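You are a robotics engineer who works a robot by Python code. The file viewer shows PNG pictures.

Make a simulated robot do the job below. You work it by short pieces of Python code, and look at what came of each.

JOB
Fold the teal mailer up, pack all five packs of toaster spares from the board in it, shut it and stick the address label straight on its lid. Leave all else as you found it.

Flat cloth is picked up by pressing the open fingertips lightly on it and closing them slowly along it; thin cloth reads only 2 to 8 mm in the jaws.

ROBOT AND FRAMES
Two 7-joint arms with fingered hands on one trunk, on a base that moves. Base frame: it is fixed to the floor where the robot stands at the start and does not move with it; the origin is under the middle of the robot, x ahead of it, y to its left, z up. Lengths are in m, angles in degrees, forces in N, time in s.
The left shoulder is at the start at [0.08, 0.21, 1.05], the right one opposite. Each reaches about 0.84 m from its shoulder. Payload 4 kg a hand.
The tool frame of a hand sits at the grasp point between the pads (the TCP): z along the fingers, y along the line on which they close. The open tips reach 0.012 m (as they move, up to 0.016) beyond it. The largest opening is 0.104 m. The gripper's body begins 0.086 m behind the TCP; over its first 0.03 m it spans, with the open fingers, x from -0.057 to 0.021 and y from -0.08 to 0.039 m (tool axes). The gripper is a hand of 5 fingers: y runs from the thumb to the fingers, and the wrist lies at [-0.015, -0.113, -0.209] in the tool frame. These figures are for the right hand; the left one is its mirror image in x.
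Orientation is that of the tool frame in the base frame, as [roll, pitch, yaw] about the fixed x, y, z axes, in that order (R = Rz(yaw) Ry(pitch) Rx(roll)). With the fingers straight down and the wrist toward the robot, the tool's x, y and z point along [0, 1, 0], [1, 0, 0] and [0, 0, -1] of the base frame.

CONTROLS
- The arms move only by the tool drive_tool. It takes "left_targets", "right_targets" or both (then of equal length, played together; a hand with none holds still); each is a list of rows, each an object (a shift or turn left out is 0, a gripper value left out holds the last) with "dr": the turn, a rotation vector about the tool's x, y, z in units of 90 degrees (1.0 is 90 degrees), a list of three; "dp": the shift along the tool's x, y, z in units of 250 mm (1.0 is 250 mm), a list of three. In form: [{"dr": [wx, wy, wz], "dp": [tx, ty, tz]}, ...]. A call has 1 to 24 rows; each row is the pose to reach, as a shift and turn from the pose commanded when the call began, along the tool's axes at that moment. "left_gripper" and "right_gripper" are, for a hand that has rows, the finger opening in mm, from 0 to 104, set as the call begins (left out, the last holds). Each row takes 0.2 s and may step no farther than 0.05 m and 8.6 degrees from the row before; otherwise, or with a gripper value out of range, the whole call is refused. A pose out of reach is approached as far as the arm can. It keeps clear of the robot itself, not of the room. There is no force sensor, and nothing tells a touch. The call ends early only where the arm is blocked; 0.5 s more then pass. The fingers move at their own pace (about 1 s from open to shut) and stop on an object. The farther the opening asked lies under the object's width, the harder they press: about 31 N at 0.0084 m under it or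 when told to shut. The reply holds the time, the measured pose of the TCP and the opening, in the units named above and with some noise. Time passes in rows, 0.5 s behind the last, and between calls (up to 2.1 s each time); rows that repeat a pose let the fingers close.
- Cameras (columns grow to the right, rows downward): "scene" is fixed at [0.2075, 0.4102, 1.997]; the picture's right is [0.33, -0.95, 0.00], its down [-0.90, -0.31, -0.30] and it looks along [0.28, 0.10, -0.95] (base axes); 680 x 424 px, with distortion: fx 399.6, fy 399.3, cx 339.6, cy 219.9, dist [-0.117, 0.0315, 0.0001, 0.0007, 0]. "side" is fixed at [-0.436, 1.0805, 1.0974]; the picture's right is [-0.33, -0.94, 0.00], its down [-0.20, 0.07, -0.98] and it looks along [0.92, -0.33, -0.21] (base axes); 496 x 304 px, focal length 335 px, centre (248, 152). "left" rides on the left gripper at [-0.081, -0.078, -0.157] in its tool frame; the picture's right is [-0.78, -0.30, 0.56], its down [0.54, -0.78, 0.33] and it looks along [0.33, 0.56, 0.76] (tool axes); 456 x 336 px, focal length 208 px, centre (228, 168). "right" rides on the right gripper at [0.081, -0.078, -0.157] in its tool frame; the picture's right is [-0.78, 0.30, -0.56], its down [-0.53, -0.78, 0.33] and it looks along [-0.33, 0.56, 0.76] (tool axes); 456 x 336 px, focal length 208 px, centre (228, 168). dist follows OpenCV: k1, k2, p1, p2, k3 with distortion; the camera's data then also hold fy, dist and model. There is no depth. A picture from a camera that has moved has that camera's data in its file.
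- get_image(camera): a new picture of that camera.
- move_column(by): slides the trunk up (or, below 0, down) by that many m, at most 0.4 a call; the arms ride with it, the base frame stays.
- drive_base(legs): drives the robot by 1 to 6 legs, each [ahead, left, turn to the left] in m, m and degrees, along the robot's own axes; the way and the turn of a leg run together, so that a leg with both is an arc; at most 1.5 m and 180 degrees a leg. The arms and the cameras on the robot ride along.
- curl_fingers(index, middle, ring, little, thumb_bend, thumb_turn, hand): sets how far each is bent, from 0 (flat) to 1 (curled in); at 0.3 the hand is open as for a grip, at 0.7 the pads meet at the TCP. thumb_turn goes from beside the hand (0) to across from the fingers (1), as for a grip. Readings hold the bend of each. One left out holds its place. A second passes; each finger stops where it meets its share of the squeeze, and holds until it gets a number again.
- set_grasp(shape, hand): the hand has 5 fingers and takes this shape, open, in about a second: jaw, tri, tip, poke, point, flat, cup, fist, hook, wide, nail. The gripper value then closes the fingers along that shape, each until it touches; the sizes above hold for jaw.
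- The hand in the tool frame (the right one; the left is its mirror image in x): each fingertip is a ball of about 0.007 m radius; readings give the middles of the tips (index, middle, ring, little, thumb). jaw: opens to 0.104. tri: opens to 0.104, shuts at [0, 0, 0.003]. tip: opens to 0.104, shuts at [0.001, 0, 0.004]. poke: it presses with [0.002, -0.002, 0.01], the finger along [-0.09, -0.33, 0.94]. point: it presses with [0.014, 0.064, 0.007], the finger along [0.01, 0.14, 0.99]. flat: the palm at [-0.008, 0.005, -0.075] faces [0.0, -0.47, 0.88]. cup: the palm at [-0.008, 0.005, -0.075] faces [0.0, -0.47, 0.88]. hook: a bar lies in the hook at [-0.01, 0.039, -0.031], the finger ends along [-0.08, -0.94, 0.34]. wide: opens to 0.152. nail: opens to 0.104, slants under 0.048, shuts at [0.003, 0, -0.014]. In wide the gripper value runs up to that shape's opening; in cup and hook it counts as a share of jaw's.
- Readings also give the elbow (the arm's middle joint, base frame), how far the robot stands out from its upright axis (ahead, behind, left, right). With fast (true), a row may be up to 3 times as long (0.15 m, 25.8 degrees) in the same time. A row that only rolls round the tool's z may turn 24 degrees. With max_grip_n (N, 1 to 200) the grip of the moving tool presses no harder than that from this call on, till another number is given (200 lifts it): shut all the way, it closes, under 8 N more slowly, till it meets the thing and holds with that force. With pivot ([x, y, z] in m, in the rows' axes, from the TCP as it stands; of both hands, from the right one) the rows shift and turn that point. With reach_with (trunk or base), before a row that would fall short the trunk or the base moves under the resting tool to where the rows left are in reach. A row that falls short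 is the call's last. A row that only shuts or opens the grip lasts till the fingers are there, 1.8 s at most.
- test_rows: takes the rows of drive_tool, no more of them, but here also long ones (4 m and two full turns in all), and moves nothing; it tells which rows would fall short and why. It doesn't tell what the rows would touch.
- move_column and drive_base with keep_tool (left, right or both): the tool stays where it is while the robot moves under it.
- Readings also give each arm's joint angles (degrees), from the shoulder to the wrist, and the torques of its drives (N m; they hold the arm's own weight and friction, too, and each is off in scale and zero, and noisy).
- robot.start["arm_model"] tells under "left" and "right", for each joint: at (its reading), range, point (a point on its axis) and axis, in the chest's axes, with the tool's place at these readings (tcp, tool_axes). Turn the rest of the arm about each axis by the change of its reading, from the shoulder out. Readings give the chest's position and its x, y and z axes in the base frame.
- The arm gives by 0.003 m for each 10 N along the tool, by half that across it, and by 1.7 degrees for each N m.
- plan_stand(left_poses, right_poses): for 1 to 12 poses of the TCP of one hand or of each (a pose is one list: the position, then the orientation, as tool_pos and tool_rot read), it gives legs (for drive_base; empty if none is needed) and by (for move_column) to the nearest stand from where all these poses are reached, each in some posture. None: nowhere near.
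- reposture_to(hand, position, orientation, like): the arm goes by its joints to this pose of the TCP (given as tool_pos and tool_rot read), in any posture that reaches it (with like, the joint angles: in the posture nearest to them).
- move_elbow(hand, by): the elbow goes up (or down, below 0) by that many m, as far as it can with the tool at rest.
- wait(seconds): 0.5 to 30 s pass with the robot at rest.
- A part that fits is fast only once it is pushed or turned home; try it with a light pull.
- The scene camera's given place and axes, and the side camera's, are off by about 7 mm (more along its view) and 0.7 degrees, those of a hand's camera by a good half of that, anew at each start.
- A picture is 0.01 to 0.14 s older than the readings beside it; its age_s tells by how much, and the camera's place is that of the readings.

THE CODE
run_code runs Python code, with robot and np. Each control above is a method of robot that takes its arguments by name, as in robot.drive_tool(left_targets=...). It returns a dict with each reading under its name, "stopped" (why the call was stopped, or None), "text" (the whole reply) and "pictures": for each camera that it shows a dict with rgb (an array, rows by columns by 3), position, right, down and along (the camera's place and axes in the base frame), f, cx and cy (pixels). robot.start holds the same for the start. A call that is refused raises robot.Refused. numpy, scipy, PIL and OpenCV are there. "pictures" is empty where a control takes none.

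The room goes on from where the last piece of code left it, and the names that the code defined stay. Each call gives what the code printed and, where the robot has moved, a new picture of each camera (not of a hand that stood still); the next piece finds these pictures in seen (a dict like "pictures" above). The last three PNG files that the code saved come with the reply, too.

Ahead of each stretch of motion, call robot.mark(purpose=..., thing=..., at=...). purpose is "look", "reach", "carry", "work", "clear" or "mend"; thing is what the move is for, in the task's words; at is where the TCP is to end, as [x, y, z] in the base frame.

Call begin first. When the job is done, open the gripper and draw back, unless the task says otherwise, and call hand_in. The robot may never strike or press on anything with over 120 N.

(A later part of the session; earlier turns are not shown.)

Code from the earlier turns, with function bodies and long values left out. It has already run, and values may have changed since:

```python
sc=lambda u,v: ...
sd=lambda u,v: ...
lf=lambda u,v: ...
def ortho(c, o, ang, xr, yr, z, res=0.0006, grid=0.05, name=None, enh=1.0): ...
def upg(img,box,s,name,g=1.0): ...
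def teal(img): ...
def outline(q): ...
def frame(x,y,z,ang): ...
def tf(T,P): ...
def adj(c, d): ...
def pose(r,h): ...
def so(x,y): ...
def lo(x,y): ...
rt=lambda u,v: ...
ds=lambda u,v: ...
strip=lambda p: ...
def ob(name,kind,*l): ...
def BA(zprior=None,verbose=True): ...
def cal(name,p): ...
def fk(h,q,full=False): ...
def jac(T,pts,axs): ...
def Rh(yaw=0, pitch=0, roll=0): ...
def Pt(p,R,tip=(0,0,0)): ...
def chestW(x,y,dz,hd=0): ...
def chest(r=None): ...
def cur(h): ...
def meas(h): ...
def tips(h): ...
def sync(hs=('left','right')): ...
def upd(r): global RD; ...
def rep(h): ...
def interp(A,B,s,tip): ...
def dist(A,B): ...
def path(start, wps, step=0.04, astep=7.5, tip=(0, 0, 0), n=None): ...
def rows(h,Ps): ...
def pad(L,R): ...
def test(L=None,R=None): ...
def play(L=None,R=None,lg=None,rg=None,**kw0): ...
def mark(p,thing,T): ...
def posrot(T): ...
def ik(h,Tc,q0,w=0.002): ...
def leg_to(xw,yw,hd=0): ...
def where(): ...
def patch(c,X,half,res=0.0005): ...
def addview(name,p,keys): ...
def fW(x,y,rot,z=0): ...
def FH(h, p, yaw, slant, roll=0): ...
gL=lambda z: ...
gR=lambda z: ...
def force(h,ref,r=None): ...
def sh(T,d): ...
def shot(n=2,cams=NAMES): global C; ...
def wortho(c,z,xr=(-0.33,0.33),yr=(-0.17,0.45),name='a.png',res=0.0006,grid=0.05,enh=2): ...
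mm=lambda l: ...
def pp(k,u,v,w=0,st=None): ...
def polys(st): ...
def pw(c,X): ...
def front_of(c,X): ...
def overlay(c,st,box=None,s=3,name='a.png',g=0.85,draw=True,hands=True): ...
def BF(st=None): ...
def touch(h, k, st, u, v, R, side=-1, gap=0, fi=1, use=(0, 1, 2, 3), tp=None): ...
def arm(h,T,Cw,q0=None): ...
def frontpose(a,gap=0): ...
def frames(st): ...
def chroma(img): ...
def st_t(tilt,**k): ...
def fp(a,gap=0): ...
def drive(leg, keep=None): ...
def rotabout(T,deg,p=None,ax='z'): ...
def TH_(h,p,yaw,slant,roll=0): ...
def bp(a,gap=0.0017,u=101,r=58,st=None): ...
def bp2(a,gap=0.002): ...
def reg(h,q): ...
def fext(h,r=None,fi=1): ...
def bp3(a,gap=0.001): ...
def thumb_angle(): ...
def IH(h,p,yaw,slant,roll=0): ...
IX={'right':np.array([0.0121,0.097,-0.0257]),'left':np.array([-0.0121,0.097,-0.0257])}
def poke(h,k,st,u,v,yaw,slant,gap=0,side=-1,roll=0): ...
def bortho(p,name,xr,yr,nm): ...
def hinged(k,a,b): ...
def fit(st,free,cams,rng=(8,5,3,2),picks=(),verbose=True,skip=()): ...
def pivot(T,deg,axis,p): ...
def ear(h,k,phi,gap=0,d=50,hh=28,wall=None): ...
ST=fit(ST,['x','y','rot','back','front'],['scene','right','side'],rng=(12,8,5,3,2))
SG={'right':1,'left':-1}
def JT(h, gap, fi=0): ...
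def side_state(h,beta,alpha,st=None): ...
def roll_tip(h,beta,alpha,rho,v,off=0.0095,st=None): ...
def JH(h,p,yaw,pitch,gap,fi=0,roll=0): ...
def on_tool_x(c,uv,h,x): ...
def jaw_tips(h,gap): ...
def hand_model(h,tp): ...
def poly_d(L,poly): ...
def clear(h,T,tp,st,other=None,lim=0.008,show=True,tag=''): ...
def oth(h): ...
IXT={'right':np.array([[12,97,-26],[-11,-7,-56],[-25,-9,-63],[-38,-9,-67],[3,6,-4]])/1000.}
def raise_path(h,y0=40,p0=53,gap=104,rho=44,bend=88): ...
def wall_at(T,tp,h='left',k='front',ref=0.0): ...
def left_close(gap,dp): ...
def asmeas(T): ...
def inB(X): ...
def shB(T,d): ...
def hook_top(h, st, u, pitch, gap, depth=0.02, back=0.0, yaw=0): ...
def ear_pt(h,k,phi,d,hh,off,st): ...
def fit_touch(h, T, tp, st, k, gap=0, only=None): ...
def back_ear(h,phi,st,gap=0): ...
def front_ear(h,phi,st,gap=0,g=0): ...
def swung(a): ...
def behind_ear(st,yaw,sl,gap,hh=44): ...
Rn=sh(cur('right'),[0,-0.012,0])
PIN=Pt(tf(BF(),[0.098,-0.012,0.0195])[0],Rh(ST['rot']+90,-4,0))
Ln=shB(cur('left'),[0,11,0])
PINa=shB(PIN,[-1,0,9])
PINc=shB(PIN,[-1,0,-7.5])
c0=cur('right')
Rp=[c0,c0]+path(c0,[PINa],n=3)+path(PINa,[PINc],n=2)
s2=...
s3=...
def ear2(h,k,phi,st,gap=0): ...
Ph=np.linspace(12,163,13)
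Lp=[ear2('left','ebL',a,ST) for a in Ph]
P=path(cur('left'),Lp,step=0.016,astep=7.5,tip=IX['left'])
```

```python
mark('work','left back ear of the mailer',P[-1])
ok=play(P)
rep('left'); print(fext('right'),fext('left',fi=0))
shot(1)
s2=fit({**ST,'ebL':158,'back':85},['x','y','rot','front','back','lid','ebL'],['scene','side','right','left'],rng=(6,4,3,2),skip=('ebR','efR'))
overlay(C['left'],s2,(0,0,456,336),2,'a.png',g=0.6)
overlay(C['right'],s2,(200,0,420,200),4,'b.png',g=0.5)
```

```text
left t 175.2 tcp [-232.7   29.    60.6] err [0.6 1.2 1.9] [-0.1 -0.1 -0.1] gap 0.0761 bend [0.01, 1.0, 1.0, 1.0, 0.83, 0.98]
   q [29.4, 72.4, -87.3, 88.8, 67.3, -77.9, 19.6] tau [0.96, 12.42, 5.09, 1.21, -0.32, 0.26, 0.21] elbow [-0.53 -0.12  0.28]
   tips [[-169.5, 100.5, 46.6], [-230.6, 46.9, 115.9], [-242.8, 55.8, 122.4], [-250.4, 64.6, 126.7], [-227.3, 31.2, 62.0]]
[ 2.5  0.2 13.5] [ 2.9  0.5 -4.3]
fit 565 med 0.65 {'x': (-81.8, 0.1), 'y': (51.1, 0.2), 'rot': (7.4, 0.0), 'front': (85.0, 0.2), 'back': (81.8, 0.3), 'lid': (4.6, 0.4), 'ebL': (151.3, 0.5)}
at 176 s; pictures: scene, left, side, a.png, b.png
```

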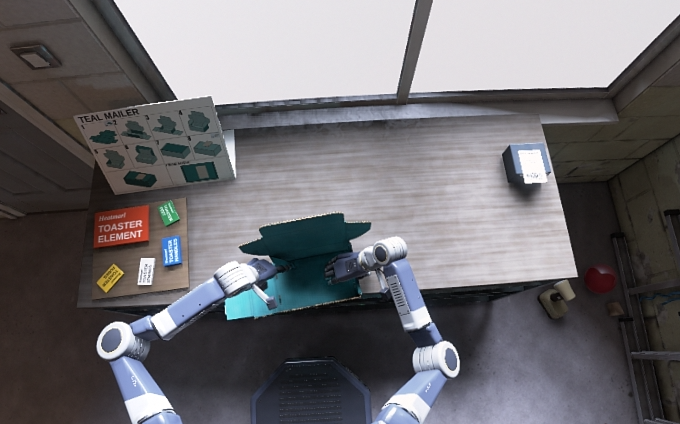

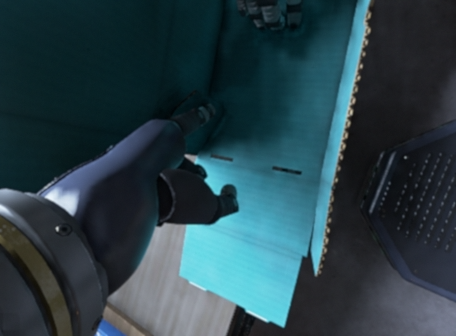

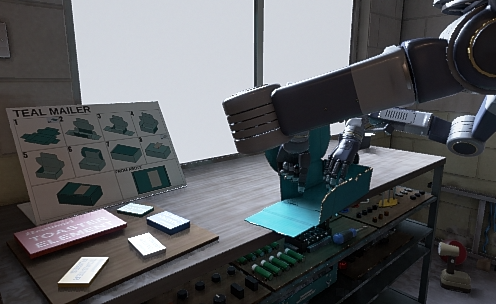

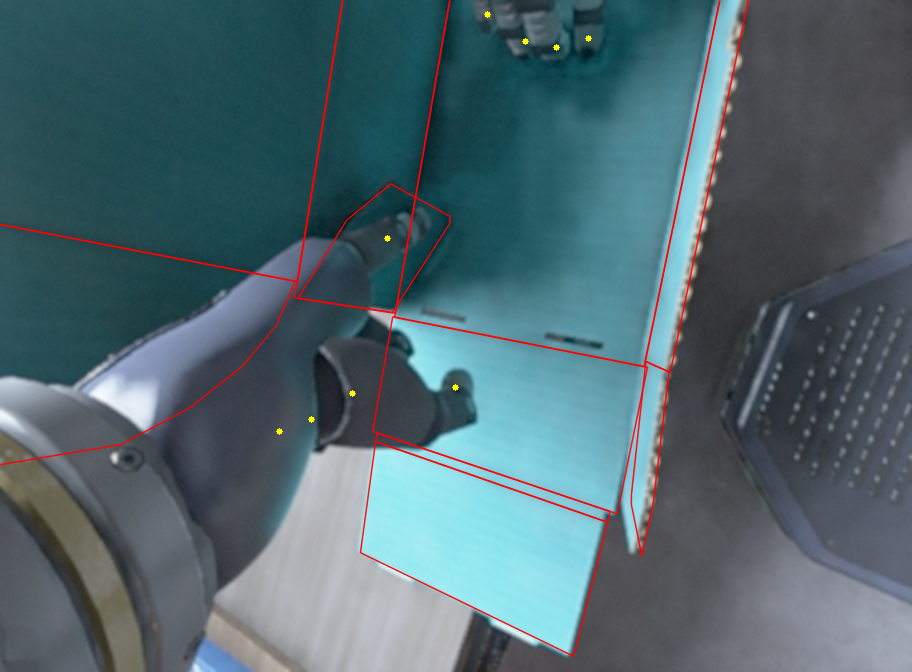

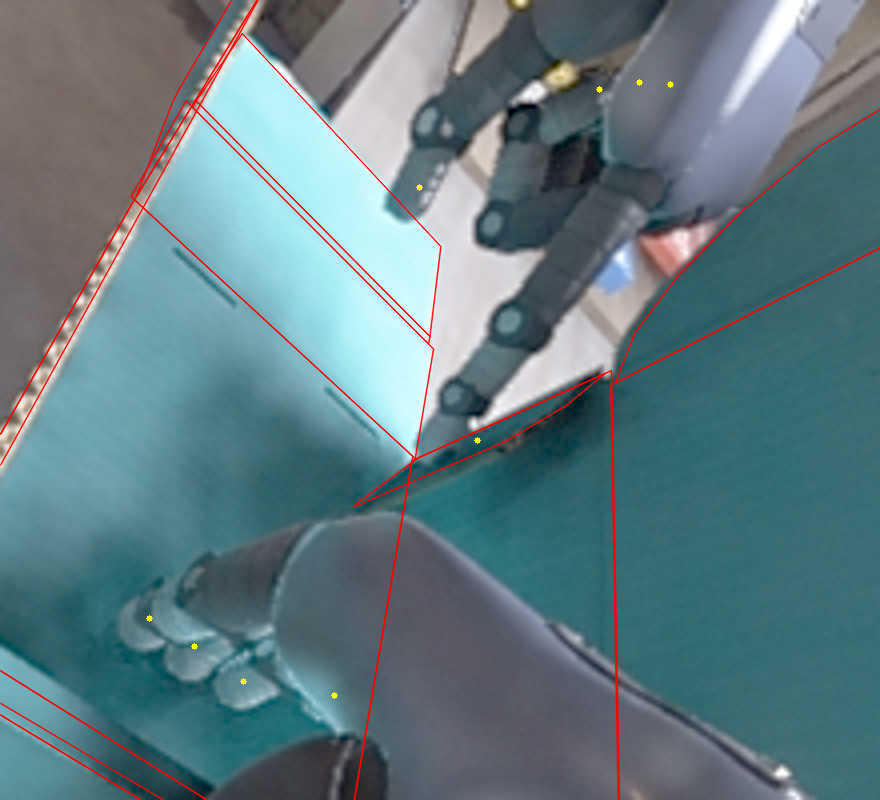

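```python
ST.update(s2); ST.update(y=52.5,front=84.3,back=84.5,lid=2)
bk=[ear2('left','ebL',a,ST,0.003) for a in (140,120,100,80,62)]
f0=ear2('left','efL',-4,ST,0.012)
w1=shB(bk[-1],[-28,-45,50]); w1[:3,:3]=interp(bk[-1],f0,0.35,(0,0,0))[:3,:3]; w1=Pt(tf(BF(),[-0.19,-0.03,0.092])[0],w1[:3,:3],IX['left'])
w2=Pt(tf(BF(),[-0.195,-0.102,0.088])[0],interp(bk[-1],f0,0.85,(0,0,0))[:3,:3],IX['left'])
Ph=np.linspace(8,156,13); Fp=[ear2('left','efL',a,{**ST,'front':np.interp(a,[0,20,70,110],[85,90,90,84])}) for a in Ph]
P1=path(cur('left'),[(b,0.022) for b in bk]+[(w1,0.035),(w2,0.035),(f0,0.025)],tip=IX['left'])
P2=path(f0,Fp,step=0.016,tip=IX['left'])
for i,T in enumerate(P1): clear('left',T,IXT['left'],{**ST,'ebL':max(81,151-20*(i+1))},oth('left'),lim=0.02,tag=str(i))
for T,a in zip(Fp,Ph): clear('left',T,IXT['left'],{**ST,'ebL':81,'efL':a},oth('left'),lim=0.02,tag=str(round(a)))
print(len(P1),len(P2)); test(P1+P2)
```

```text
0 ebL:-6(i3) wL:19(palm)
1 ebL:-7(i3) wL:19(palm)
2 ebL:-7(i3) wL:19(palm)
3 ebL:-7(i3)
4 ebL:5(i3)
5 ebL:20(i3)
6 
7 
8 
9 
10 
11 efL:16(i3)
12 efL:7(i3)
13 efL:8(i3)
14 efL:12(i3)
8 efL:-1(i3)
20 efL:-2(i3)
33 efL:-2(i3)
45 efL:-2(i3)
57 efL:-1(i3)
70 efL:-1(i3)
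82 efL:0(i3)
94 efL:1(i3)
107 efL:1(i3)
119 efL:0(i3)
131 efL:0(i3)
144 efL:0(i3)
156 efL:0(i3)
15 13
every row is in reach
left fingertips at the last pose, as now bent (base frame): [[0.274, 0.601, 0.808], [0.276, 0.675, 0.891], [0.29, 0.68, 0.897], [0.301, 0.683, 0.901], [0.257, 0.686, 0.839]]
at 176 s; pictures: scene, side
```

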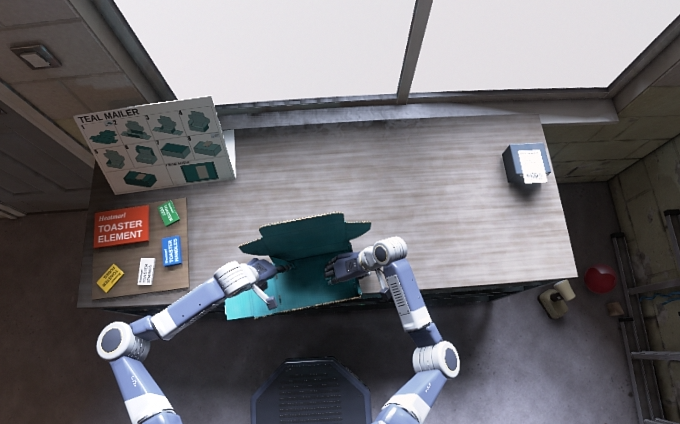

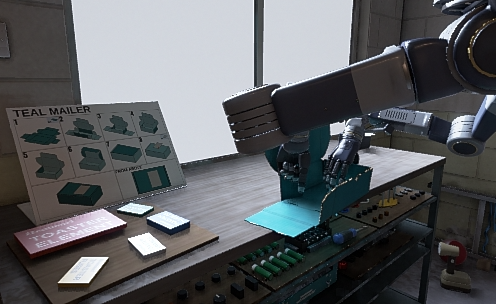

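```python
w2=Pt(tf(BF(),[-0.198,-0.112,0.094])[0],w2[:3,:3],IX['left']); f0=ear2('left','efL',-4,ST,0.016)
P1=path(cur('left'),[(b,0.022) for b in bk]+[(w1,0.035),(w2,0.035),(f0,0.025)],tip=IX['left'])
P2=path(f0,Fp,step=0.016,tip=IX['left'])
mark('reach','left front ear of the mailer',f0)
ok=play(P1)
if ok:
    mark('work','left front ear of the mailer',P2[-1])
    ok=play(P2)
rep('left'); print(fext('right'),fext('left',fi=0))
shot(1)
s2=fit({**ST,'ebL':82,'efL':150},['x','y','rot','front','back','lid','ebL','efL'],['scene','side','right','left'],rng=(6,4,3,2),skip=('ebR','efR'))
overlay(C['left'],s2,(0,0,456,336),2,'a.png',g=0.6)
overlay(C['right'],s2,(160,0,400,200),4,'b.png',g=0.5)
```

```text
left t 182.8 tcp [-245.5    4.8   79.7] err [2.1 3.2 0.8] [-0.   0.1 -0.2] gap 0.0867 bend [0.0, 1.0, 1.0, 1.0, 0.83, 0.98]
   q [24.2, 77.6, -88.3, 86.9, 79.9, -86.0, -26.6] tau [0.37, 12.2, 5.01, 0.94, 0.31, 0.05, 0.11] elbow [-0.5  -0.1   0.31]
   tips [[-141.0, -8.8, 54.4], [-221.5, 14.9, 131.8], [-221.6, 30.0, 138.4], [-219.2, 41.4, 142.3], [-240.1, 2.1, 80.2]]
[-1.1  0.4 13.7] [ 2.   0.1 -4.7]
fit 538 med 0.63 {'x': (-82.9, 0.1), 'y': (50.6, 0.3), 'rot': (7.5, 0.1), 'front': (84.4, 0.3), 'back': (82.1, 0.3), 'lid': (4.1, 0.4), 'ebL': (87.6, 0.6), 'efL': (151.9, 0.4)}
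at 185 s; pictures: scene, right, left, side, a.png, b.png
```

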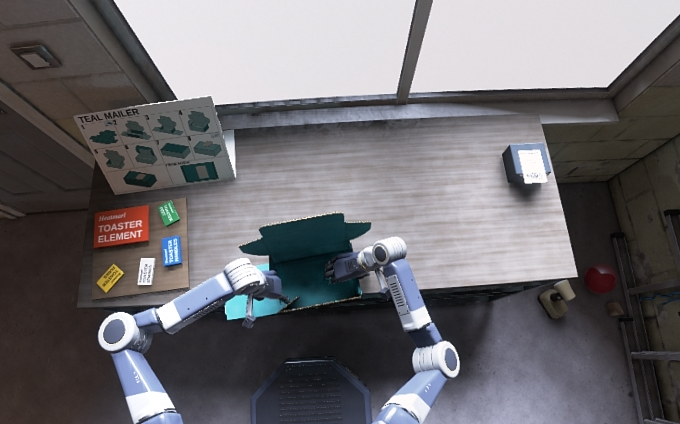

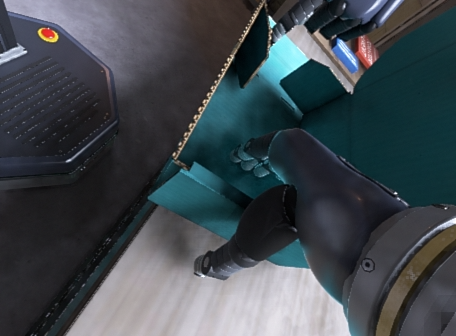

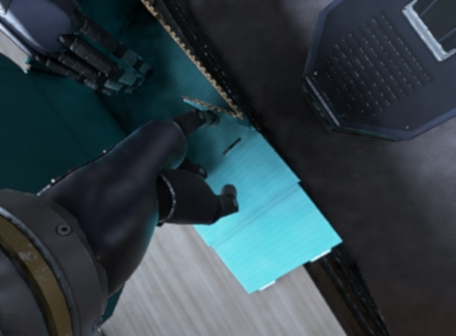

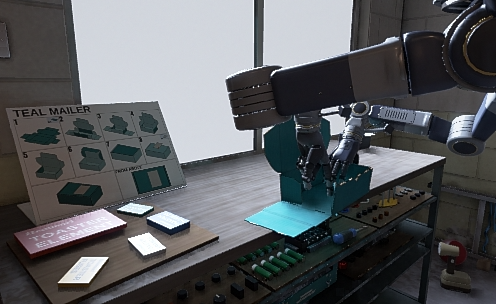

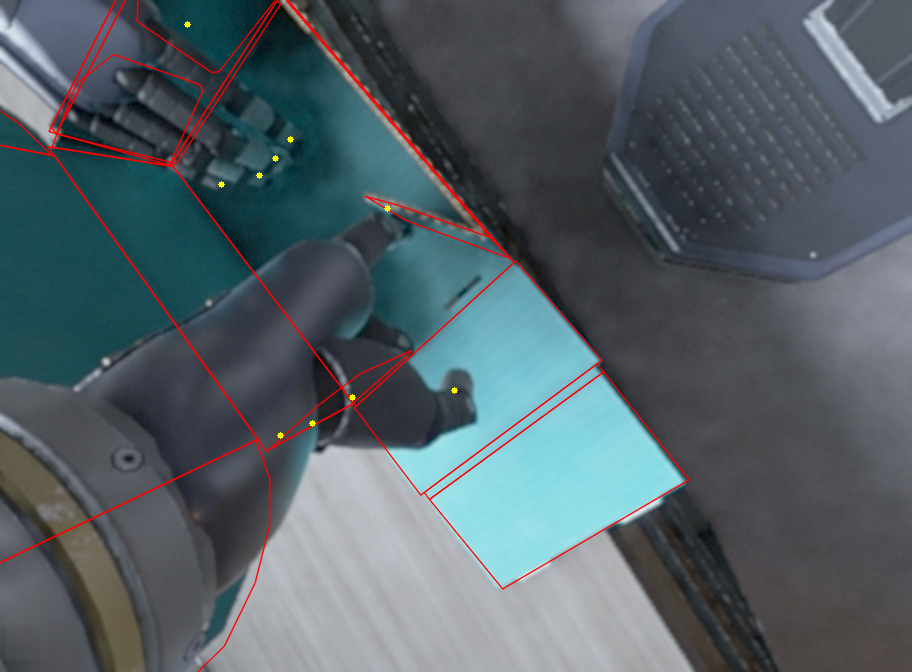

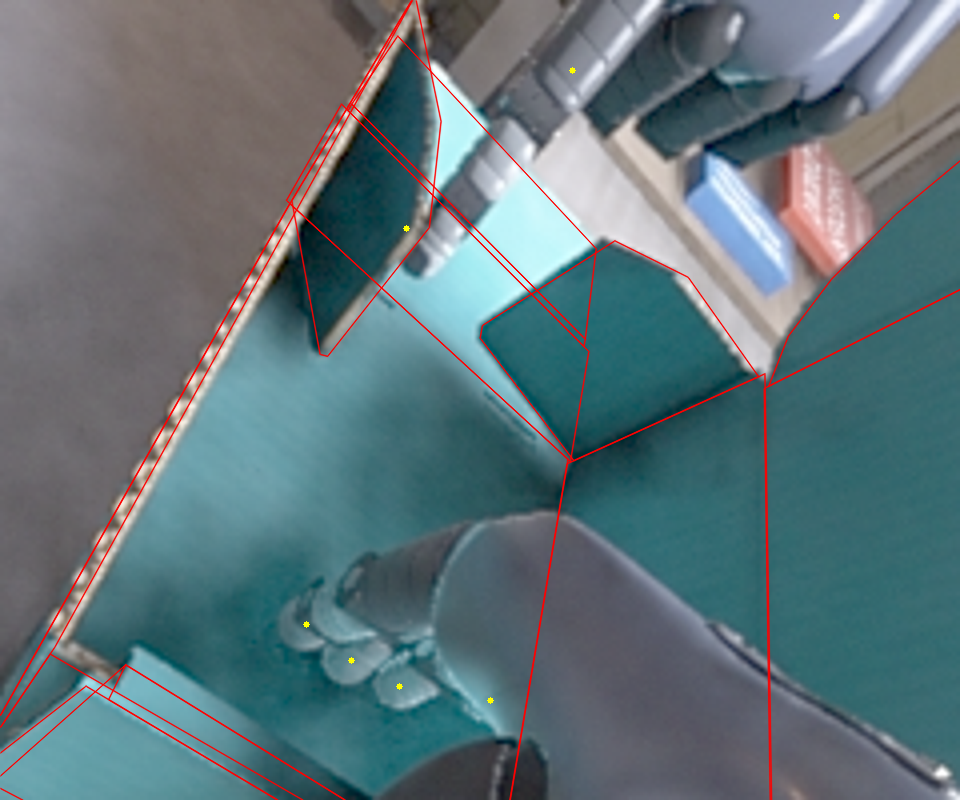

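```python
ST.update(s2); ST.update(x=-82,y=51.5,back=83,lid=3)
def raise_path(h,y0=40,p0=53,gap=104,rho=44,bend=88,v0=-62,v1=-30):
    P=[]; Bs=np.linspace(0,bend,12)
    for b in Bs:
        P.append(JH(h,roll_tip(h,b,0,rho,np.interp(b,[0,35,88],[v0,v0+4,v1]),np.interp(b,[0,25],[0.014,0.0115])),np.interp(b,[0,20,88],[y0,y0+5,90]),p0,gap))
    return P,Bs
Lr,Bs=raise_path('left',y0=42,gap=84,v0=-54,v1=-34)
bk=[ear2('left','efL',a,ST,0.003) for a in (132,112,92,72)]
out1=sh(ear2('left','efL',55,ST,0.008),[-0.03,-0.035,0.012])
under=sh(Lr[0],[0,0,-0.028]); pre=sh(under,[-0.022,-0.052,0.004])
P=path(cur('left'),[(b,0.022) for b in bk]+[(out1,0.03),pre],tip=IX['left'],astep=8)
for i,T in enumerate(P): clear('left',T,IXT['left'],{**ST,'efL':max(82,152-18*(i+1))},oth('left'),lim=0.015,tag=str(i))
clear('left',pre,jaw_tips('left',104),ST,lim=0.03,tag='pre')
for T in path(pre,[under],step=0.014): clear('left',T,jaw_tips('left',84),{**ST,'efL':82},lim=0.015)
for T,b in zip(Lr,Bs): clear('left',T,jaw_tips('left',84),side_state('left',b,0,{**ST,'efL':88}),oth('left'),lim=0.012,tag=f'b{b:.0f}')
test(P[::2]+[pre,under]+Lr)
```

```text
0 efL:-0(i3)
1 efL:1(i3)
2 efL:2(i3)
3 efL:3(i3)
4 
5 
6 
7 
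8 
9 
10 
11 
12 
13 
14 
15 
16 
pre iL:18(m2)
 
 iL:9(m2)
 iL:1(m1)
 iL:-2(m1)
 iL:-1(m1) table:10(l3)
b0 iL:-9(r2) table:10(l3)
b8 iL:-9(i2) table:10(r3)
b16 iL:-9(i2)
b24 iL:-9(i2)
b32 iL:-9(m2)
b40 iL:-5(m2)
b48 iL:-1(m2)
b56 iL:1(i2)
b64 iL:2(m2)
b72 iL:2(m2)
b80 iL:2(i3)
b88 iL:2(i3)
left hand would fall short: row 7, 8, 9, 10, 11, 12 (row 7: joint 3 at its end (1 is at the shoulder); short by 0.005 m and 3.0 degrees; another posture of the arm reaches the last pose; with reach_with the robot looks for a place from which the rows are in reach)
left fingertips at the last pose, as now bent (base frame): [[0.262, 0.656, 0.954], [0.24, 0.741, 0.88], [0.249, 0.754, 0.881], [0.257, 0.763, 0.883], [0.254, 0.692, 0.857]]
at 187 s; pictures: scene, left, side
```

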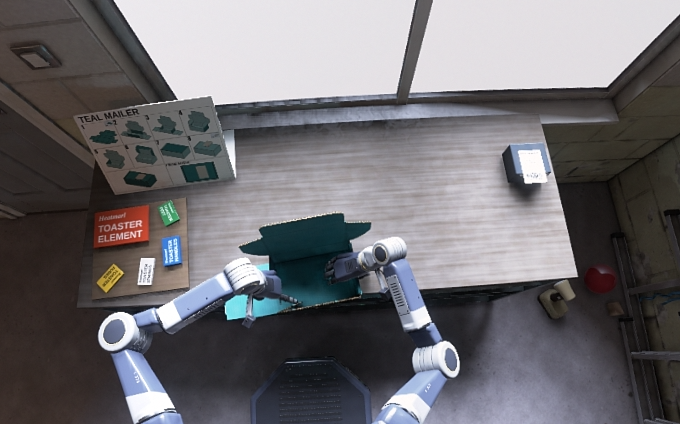

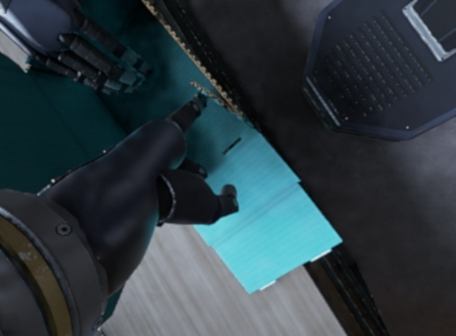

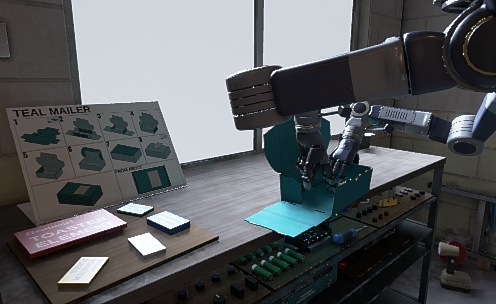

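```python
for yaw,pit,p in((-70,25,(-0.29,-0.06,0.075)),(-80,35,(-0.30,-0.04,0.10)),(-60,40,(-0.30,-0.08,0.09))):
    w=Pt(p,Rh(yaw,pit,0),IX['left']); o1=Pt(tf(BF(),[-0.165,-0.045,0.052])[0],Rh(-62,-18,0),IX['left'])
    print(yaw,pit); test([bk[1],bk[3],o1,w,pre,under]+Lr[::3]+[Lr[-1]])
for y0,p0 in((52,50),(58,48)):
    Lr2,_=raise_path('left',y0=y0,p0=p0,gap=84,v0=-60,v1=-34); u2=sh(Lr2[0],[0,0,-0.028]); p2=sh(u2,[-0.022,-0.052,0.004])
    w=Pt((-0.30,-0.06,0.08),Rh(-72,28,0),IX['left'])
    print(y0,p0,np.round(tf(u2,jaw_tips('left',84))[:,1]*1000)); test([bk[1],bk[3],o1,w,p2,u2]+Lr2[::3]+[Lr2[-1]])
```

```text
-70 25
every row is in reach
left fingertips at the last pose, as now bent (base frame): [[0.264, 0.656, 0.95], [0.24, 0.741, 0.88], [0.249, 0.754, 0.881], [0.257, 0.763, 0.883], [0.254, 0.692, 0.857]]
-80 35
every row is in reach
left fingertips at the last pose, as now bent (base frame): [[0.255, 0.652, 0.952], [0.24, 0.741, 0.88], [0.249, 0.754, 0.881], [0.257, 0.763, 0.883], [0.254, 0.692, 0.857]]
-60 40
every row is in reach
left fingertips at the last pose, as now bent (base frame): [[0.268, 0.655, 0.936], [0.24, 0.741, 0.88], [0.249, 0.754, 0.881], [0.257, 0.763, 0.883], [0.254, 0.692, 0.857]]
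52 50 [-41. -29. -19. -17. -82.]
every row is in reach
left fingertips at the last pose, as now bent (base frame): [[0.276, 0.657, 0.932], [0.239, 0.741, 0.884], [0.249, 0.755, 0.886], [0.257, 0.763, 0.888], [0.253, 0.693, 0.859]]
58 48 [-41. -28. -17. -12. -79.]
every row is in reach
left fingertips at the last pose, as now bent (base frame): [[0.263, 0.649, 0.95], [0.239, 0.741, 0.887], [0.249, 0.755, 0.889], [0.257, 0.763, 0.891], [0.252, 0.694, 0.86]]
at 191 s; pictures: scene, side
```

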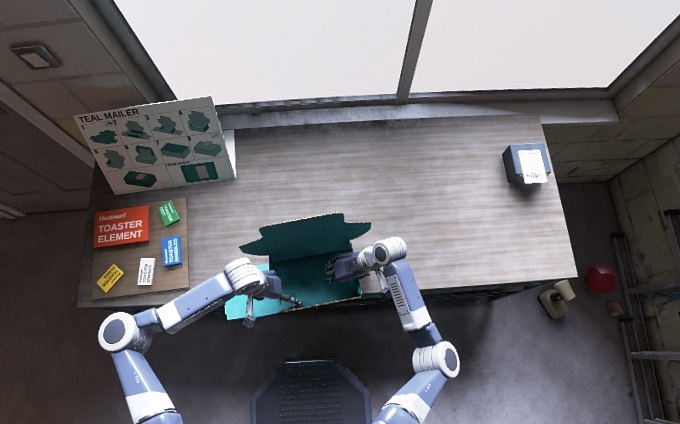

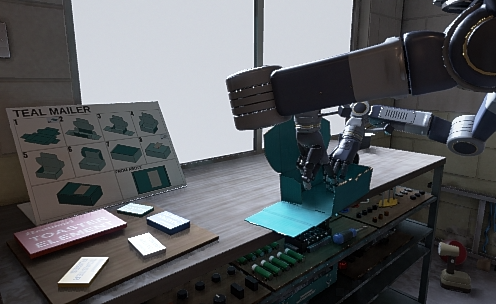

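```python
Lr,Bs=raise_path('left',y0=48,p0=52,gap=84,v0=-57,v1=-36)
under=sh(Lr[0],[0,0,-0.030]); pre=sh(under,[-0.022,-0.055,0.004])
w=Pt((-0.30,-0.075,0.075),Rh(-68,26,0),IX['left'])
P=path(cur('left'),[(b,0.022) for b in bk]+[(o1,0.03),w,pre],tip=IX['left'],astep=8)
for i,T in enumerate(P): clear('left',T,IXT['left'],{**ST,'efL':max(82,152-18*(i+1))},oth('left'),lim=0.02,tag=str(i))
test(P)
```

```text
0 efL:0(i3)
1 efL:2(i3)
2 efL:3(i3)
3 efL:5(i3)
4 efL:20(i3)
5 
6 
7 
8 
9 
10 
11 
12 
13 
14 
15 
every row is in reach
left fingertips at the last pose, as now bent (base frame): [[0.136, 0.738, 0.775], [0.058, 0.787, 0.713], [0.056, 0.803, 0.714], [0.056, 0.814, 0.717], [0.101, 0.759, 0.69]]
at 193 s; pictures: scene, side
```

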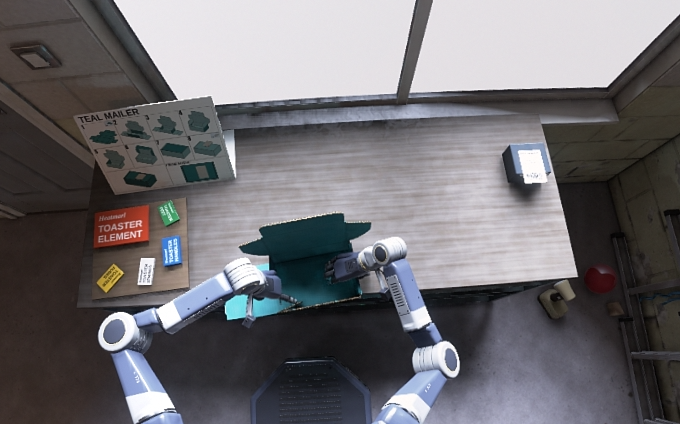

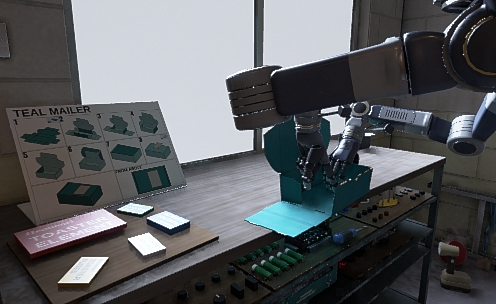

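```python
mark('reach','left side flap of the mailer',pre)
ok=play(P)
if ok: upd(robot.set_grasp(shape='jaw',hand='left'))
rep('left'); rep('right'); print(fext('right'),fext('left'))
shot(2)
s2=fit({**ST,'efL':82},['x','y','rot','front','back','lid','ebL','efL'],['scene','side','right','left'],rng=(6,4,3,2),skip=('ebR','efR'))
overlay(C['left'],s2,(0,0,456,336),2,'a.png',g=0.6)
overlay(C['right'],s2,(160,0,400,200),4,'b.png',g=0.5)
overlay(C['side'],s2,(230,80,400,250),5.3,'c.png',g=0.6)
```

```text
left t 199.7 tcp [-370.1 -114.7  -73.8] err [ 1.9 -0.2  2.1] [-0.   0.1 -0. ] gap 0.0942 bend [0.32, 0.31, 0.31, 0.32, 0.34, 0.98]
   q [101.4, -16.8, -23.2, 77.2, 68.8, -112.2, -121.3] tau [0.36, -1.02, -1.12, 3.97, 1.1, -0.85, 0.18] elbow [-0.27 -0.35  0.09]
   tips [[-341.4, -90.6, -30.1], [-354.1, -78.5, -31.4], [-366.3, -69.6, -29.1], [-389.3, -71.9, -19.2], [-392.1, -140.7, -121.3]]
right t 199.7 tcp [18.5 50.5 17.2] err [-6.1  1.4  5.2] [0.3 1.9 0.2] gap 0.091 bend [0.3, 0.3, 0.3, 0.3, 0.38, 0.97]
   q [42.0, 52.1, -63.6, 70.3, 79.7, -90.0, -78.4] tau [0.47, 6.0, 0.45, 1.23, -1.6, -0.56, -0.16] elbow [ 0.22 -0.21  0.18]
   tips [[-39.9, 37.8, 12.0], [-41.1, 54.9, 11.4], [-43.6, 71.2, 13.9], [-43.8, 87.3, 34.3], [74.1, 56.5, 17.9]]
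[-1.1  1.  12.8] [-0.6 -0.4 -0. ]
fit 653 med 0.64 {'x': (-82.2, 0.2), 'y': (49.6, 0.2), 'rot': (7.5, 0.1), 'front': (84.7, 0.4), 'back': (81.7, 0.3), 'lid': (3.8, 0.5), 'ebL': (88.9, 1.0), 'efL': (95.7, 1.4)}
at 204 s; pictures: scene, left, side, a.png, b.png, c.png
```

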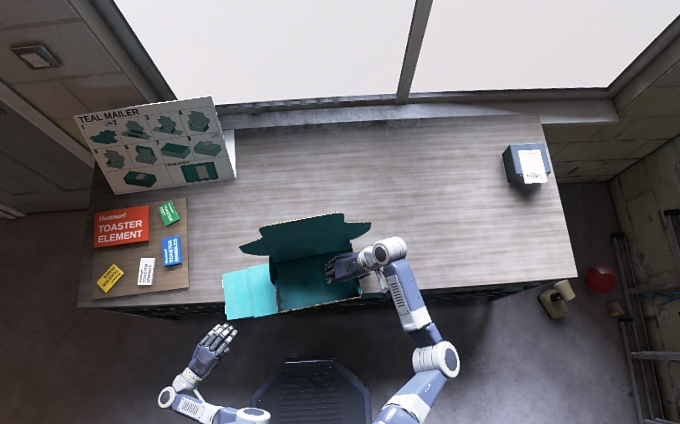

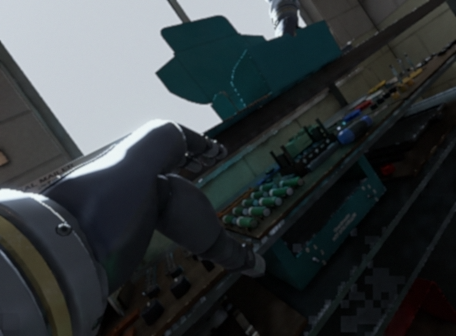

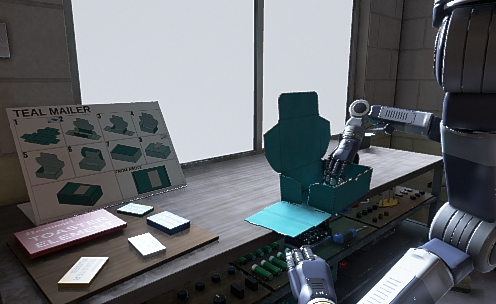

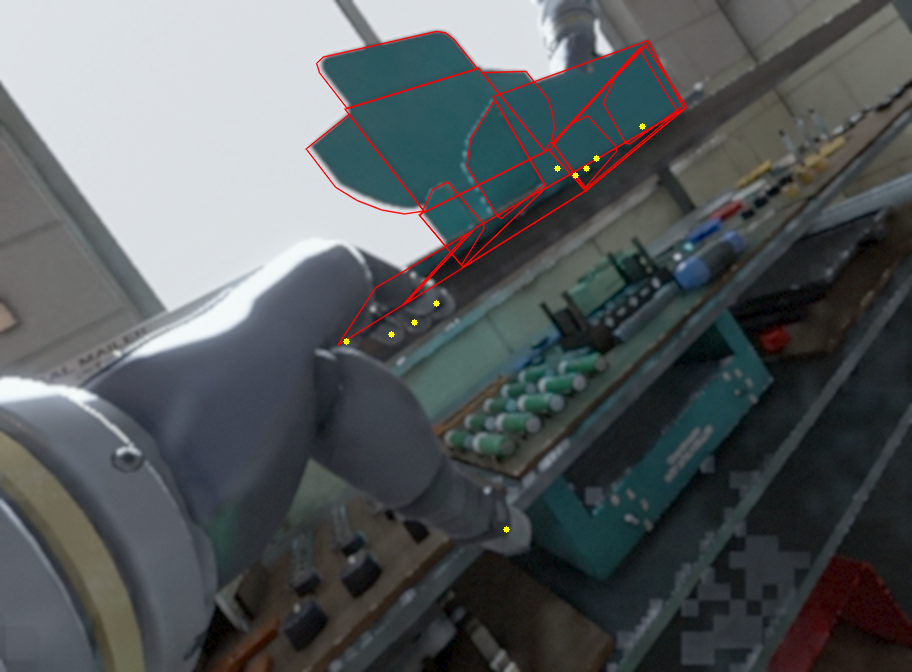

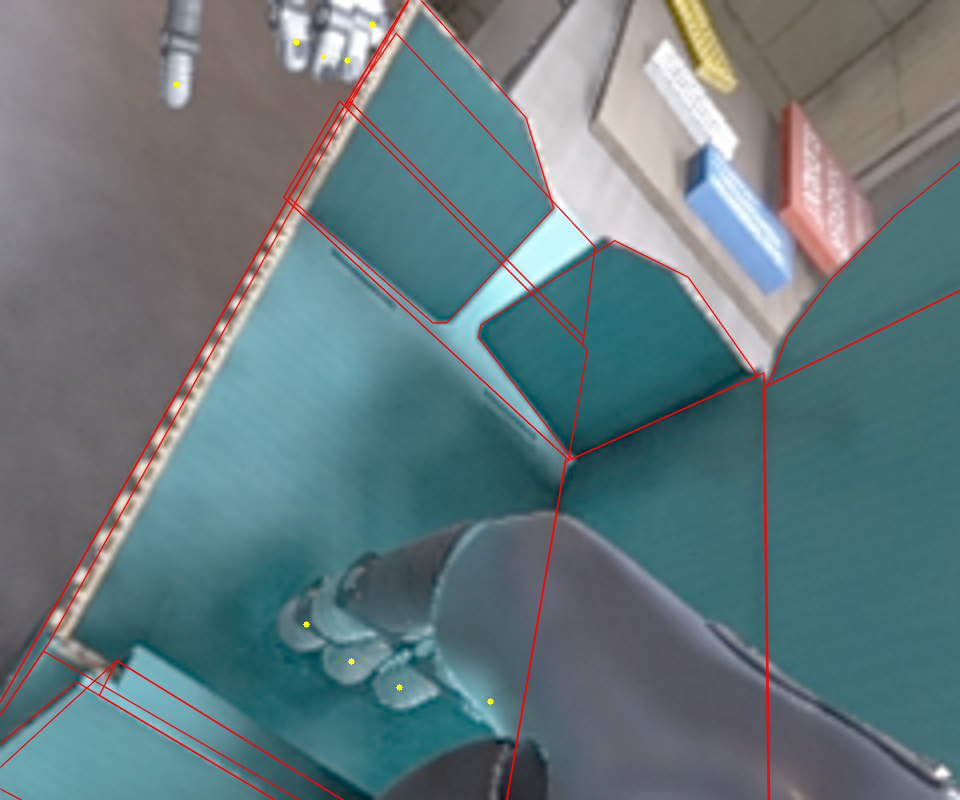

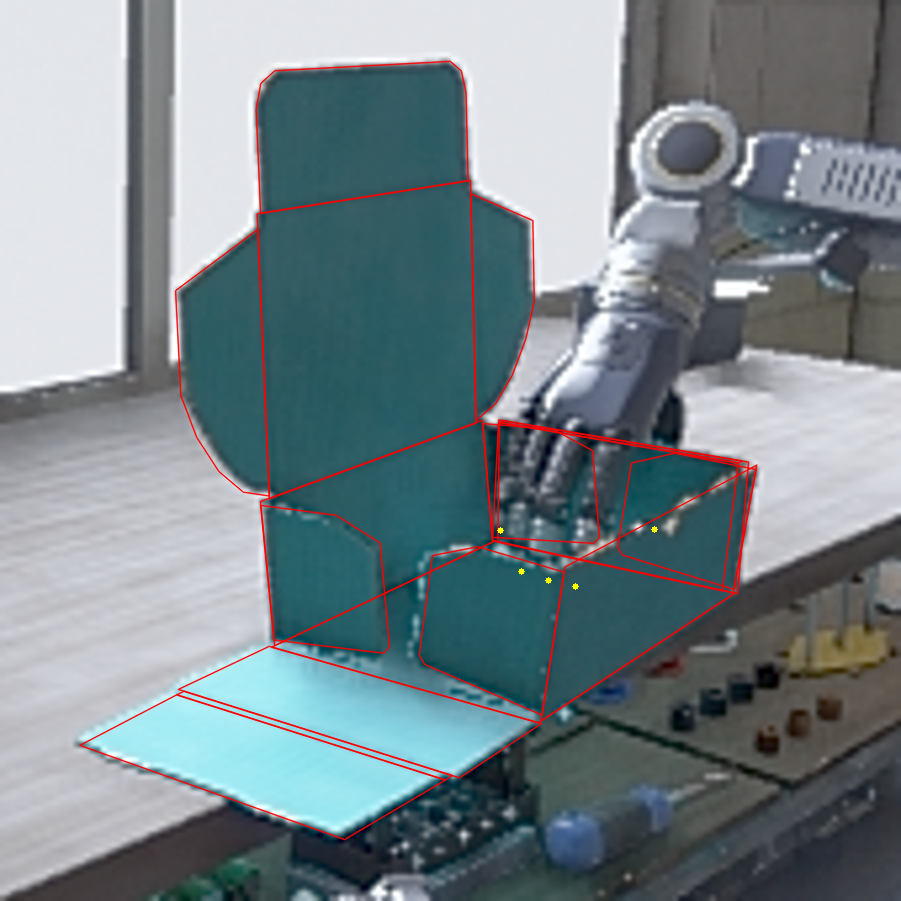

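```python
ST.update(s2); ST.update(y=50.3,back=82.3)
G=82
Lr,Bs=raise_path('left',y0=48,p0=52,gap=G,v0=-57,v1=-36); under=sh(Lr[0],[0,0,-0.028])
Al=np.linspace(0,88,11)
Ll=[JH('left',roll_tip('left',90.3,a,np.interp(a,[0,88],[42,45]),-35,0.011),90,np.interp(a,[0,55,112],[52,53,34]),G) for a in Al]
for T,a in list(zip(Ll,Al))[::2]:
    print(round(a),inB(tf(T,jaw_tips('left',G)[[0,4]])).tolist(),end=' ')
    clear('left',T,jaw_tips('left',G),side_state('left',90,a),oth('left'),lim=0.012)
P=path(cur('left'),[(under,0.02)]+[(T,0.02) for T in Lr]+[(T,0.009) for T in Ll],tip=JT('left',G),astep=7)
print(len(P)); test(P)
```

```text
0 [[-133.3, -35.0, 126.9], [-193.2, -29.0, 51.8]]  iL:1(i3)
18 [[-118.9, -35.0, 128.6], [-178.4, -29.0, 53.3]]  iL:0(i3)
35 [[-104.4, -35.0, 126.0], [-163.5, -29.0, 50.3]]  iL:-0(i3)
53 [[-91.2, -35.0, 119.1], [-149.9, -29.0, 43.1]]  iL:-1(i3)
70 [[-80.5, -35.0, 108.5], [-145.7, -29.0, 38.0]]  iL:-0(i3)
88 [[-73.4, -35.0, 95.1], [-145.4, -29.0, 31.6]]  iL:-0(m3)
24
every row is in reach
left fingertips at the last pose, as now bent (base frame): [[0.302, 0.6, 0.861], [0.317, 0.607, 0.861], [0.331, 0.617, 0.865], [0.337, 0.637, 0.878], [0.263, 0.678, 0.785]]
at 206 s; pictures: scene, side
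```

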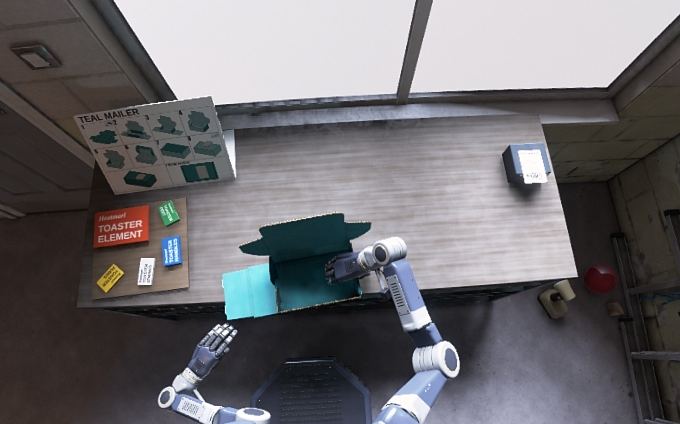

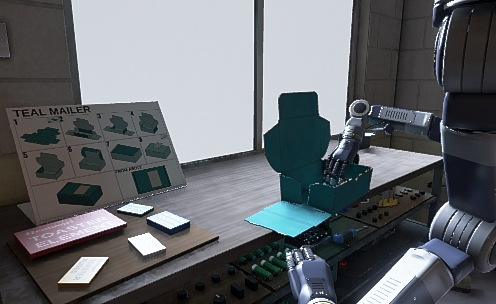

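```python
mark('work','left side wall of the mailer: raise it and roll it over',P[-1])
ok=play(P,lg=G)
rep('left'); print(fext('left'),fext('right'))
shot(2)
s2=fit({**side_state('left',90,88),'ebL':92,'efL':95},['x','y','rot','front','back','lid','oL','iL'],['scene','side','right','left'],rng=(6,4,3,2),skip=('ebR','efR','ebL','efL'))
print(inB(tips('left')).tolist())
overlay(C['left'],s2,(100,60,400,336),3,'a.png',g=0.6,draw=False)
overlay(C['right'],s2,(200,0,400,170),4.7,'b.png',g=0.45,draw=False)
overlay(C['scene'],s2,(230,200,400,330),5.3,'c.png',g=0.6)
```

```text
left t 212.0 tcp [-187.8    6.9   67. ] err [ 1.5 -0.1  1.1] [ 0.  -0.2 -0. ] gap 0.0823 bend [0.38, 0.38, 0.38, 0.39, 0.39, 0.98]
   q [46.8, 23.4, -54.6, 82.9, 96.2, -76.2, -80.4] tau [0.23, 6.3, 1.3, 4.38, 0.85, 0.05, 0.1] elbow [-0.46 -0.3   0.09]
   tips [[-149.4, 5.8, 96.2], [-151.1, 23.4, 97.1], [-155.1, 39.7, 99.7], [-167.3, 53.0, 111.0], [-221.5, 2.2, 30.9]]
[1.  0.6 1.9] [-0.8  0.7 12.9]
fit 557 med 0.59 {'x': (-81.5, 0.2), 'y': (49.3, 0.1), 'rot': (7.6, 0.1), 'front': (85.8, 0.2), 'back': (81.0, 0.4), 'lid': (4.9, 0.5), 'oL': (93.9, 0.4), 'iL': (32.2, 0.6)}
[[-72.3, -35.5, 96.2], [-71.8, -17.8, 97.1], [-73.6, -1.1, 99.7], [-84.0, 13.7, 111.0], [-144.3, -29.6, 30.9]]
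at 216 s; pictures: scene, left, side, a.png, b.png, c.png
```

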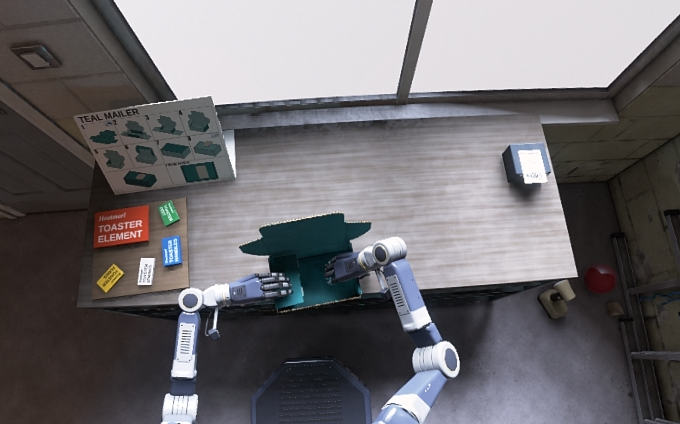

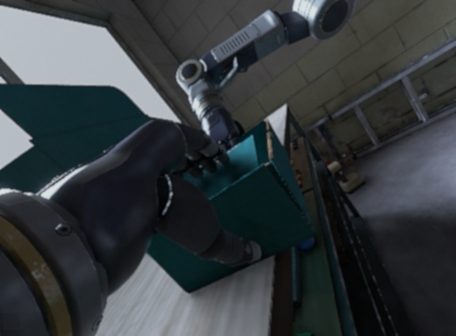

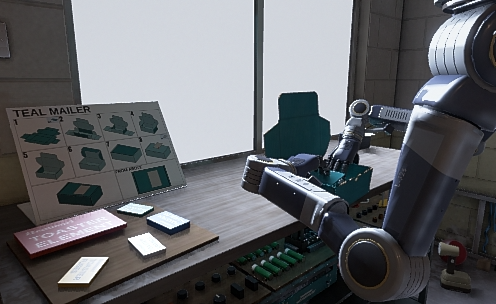

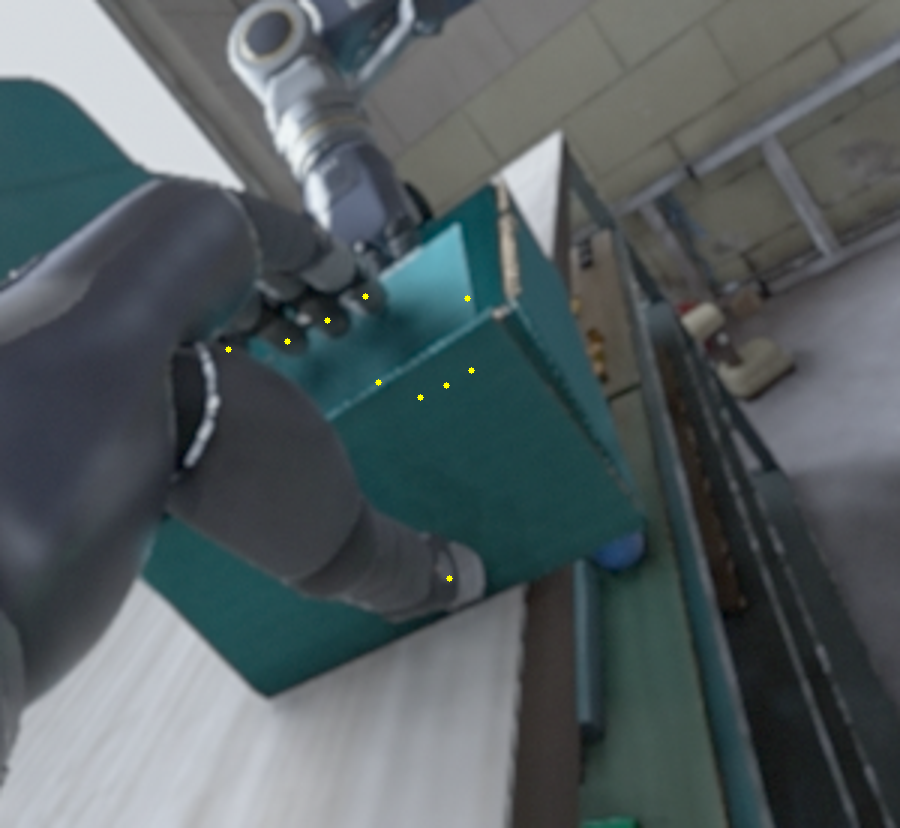

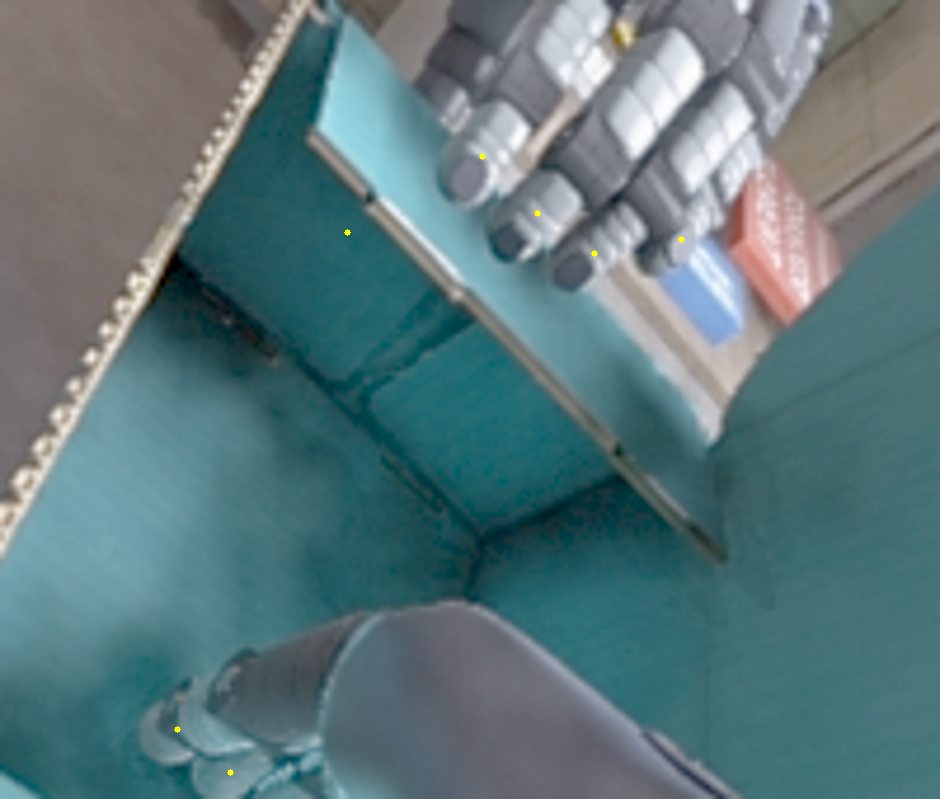

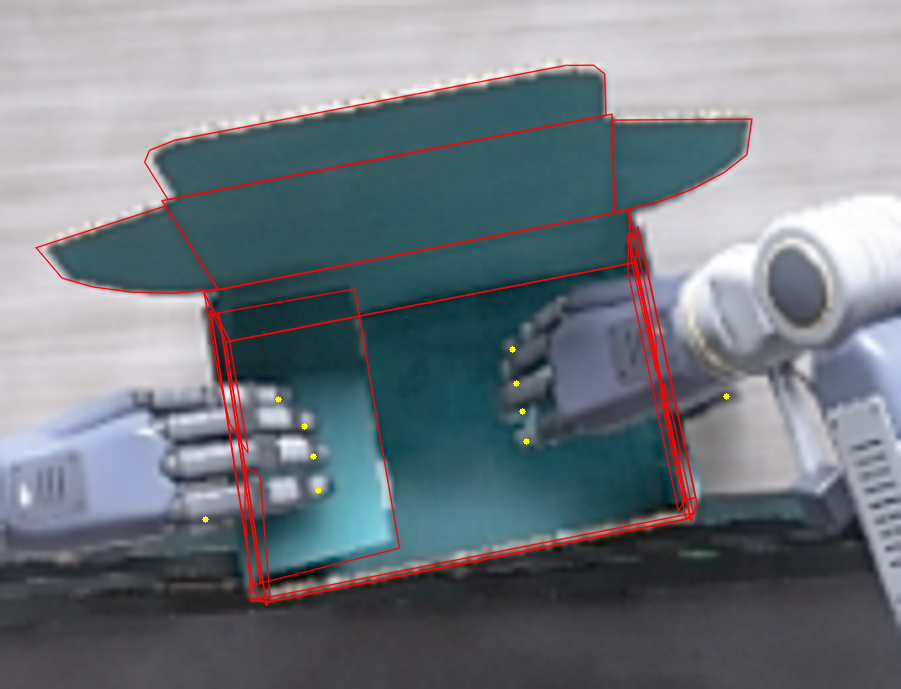

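```python
ST.update(x=-81.8,y=50,rot=7.55,oL=90,sL=48,iL=40,ebL=90,efL=91)
Al=np.linspace(96,112,3)
Ll=[JH('left',roll_tip('left',90,a,45,-35,0.0105),90,np.interp(a,[55,112],[53,34]),G) for a in Al]
Al2=np.linspace(120,143,4)
Ll2=[JH('left',roll_tip('left',90,a,45,-35,np.interp(a,[112,150],[0.0105,0.0095])),90,np.interp(a,[112,143],[34,20]),g) for a,g in zip(Al2,(58,46,42,42))]
mark('work','left side wall of the mailer: roll the inner wall down',Ll2[-1])
ok=play(Ll); f=fext('left'); print(f)
if ok and f[2]<8:
    ok=play(Ll2,lg=42,max_grip_n=25); f=fext('left'); print(f)
rep('left'); print(fext('right'))
shot(2)
print(inB(tips('left')).tolist())
overlay(C['left'],s2,(100,60,400,336),3,'a.png',g=0.6,draw=False)
overlay(C['right'],s2,(200,0,400,170),4.7,'b.png',g=0.45,draw=False)
```

```text
[0.3 0.4 2.9]
[3.9 1.6 1. ]
left t 219.5 tcp [-185.4    8.3   45.2] err [1.7 1.5 1.2] [ 0.2 -0.1 -0. ] gap 0.0589 bend [0.43, 0.43, 0.44, 0.48, 0.51, 1.0]
   q [42.3, 32.2, -61.9, 89.5, 77.7, -73.3, -60.5] tau [1.05, 7.35, 2.27, 3.98, 0.44, 0.01, 0.15] elbow [-0.49 -0.26  0.11]
   tips [[-144.6, 8.5, 56.0], [-146.3, 24.2, 56.0], [-151.2, 40.8, 59.2], [-158.4, 54.8, 69.7], [-210.5, 4.3, 32.5]]
[-1.1  1.  13. ]
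[[-67.7, -32.9, 56.0], [-67.4, -17.1, 56.0], [-70.0, -0.0, 59.2], [-75.3, 14.8, 69.7], [-133.6, -28.4, 32.5]]
at 220 s; pictures: scene, right, left, side, a.png, b.png
```

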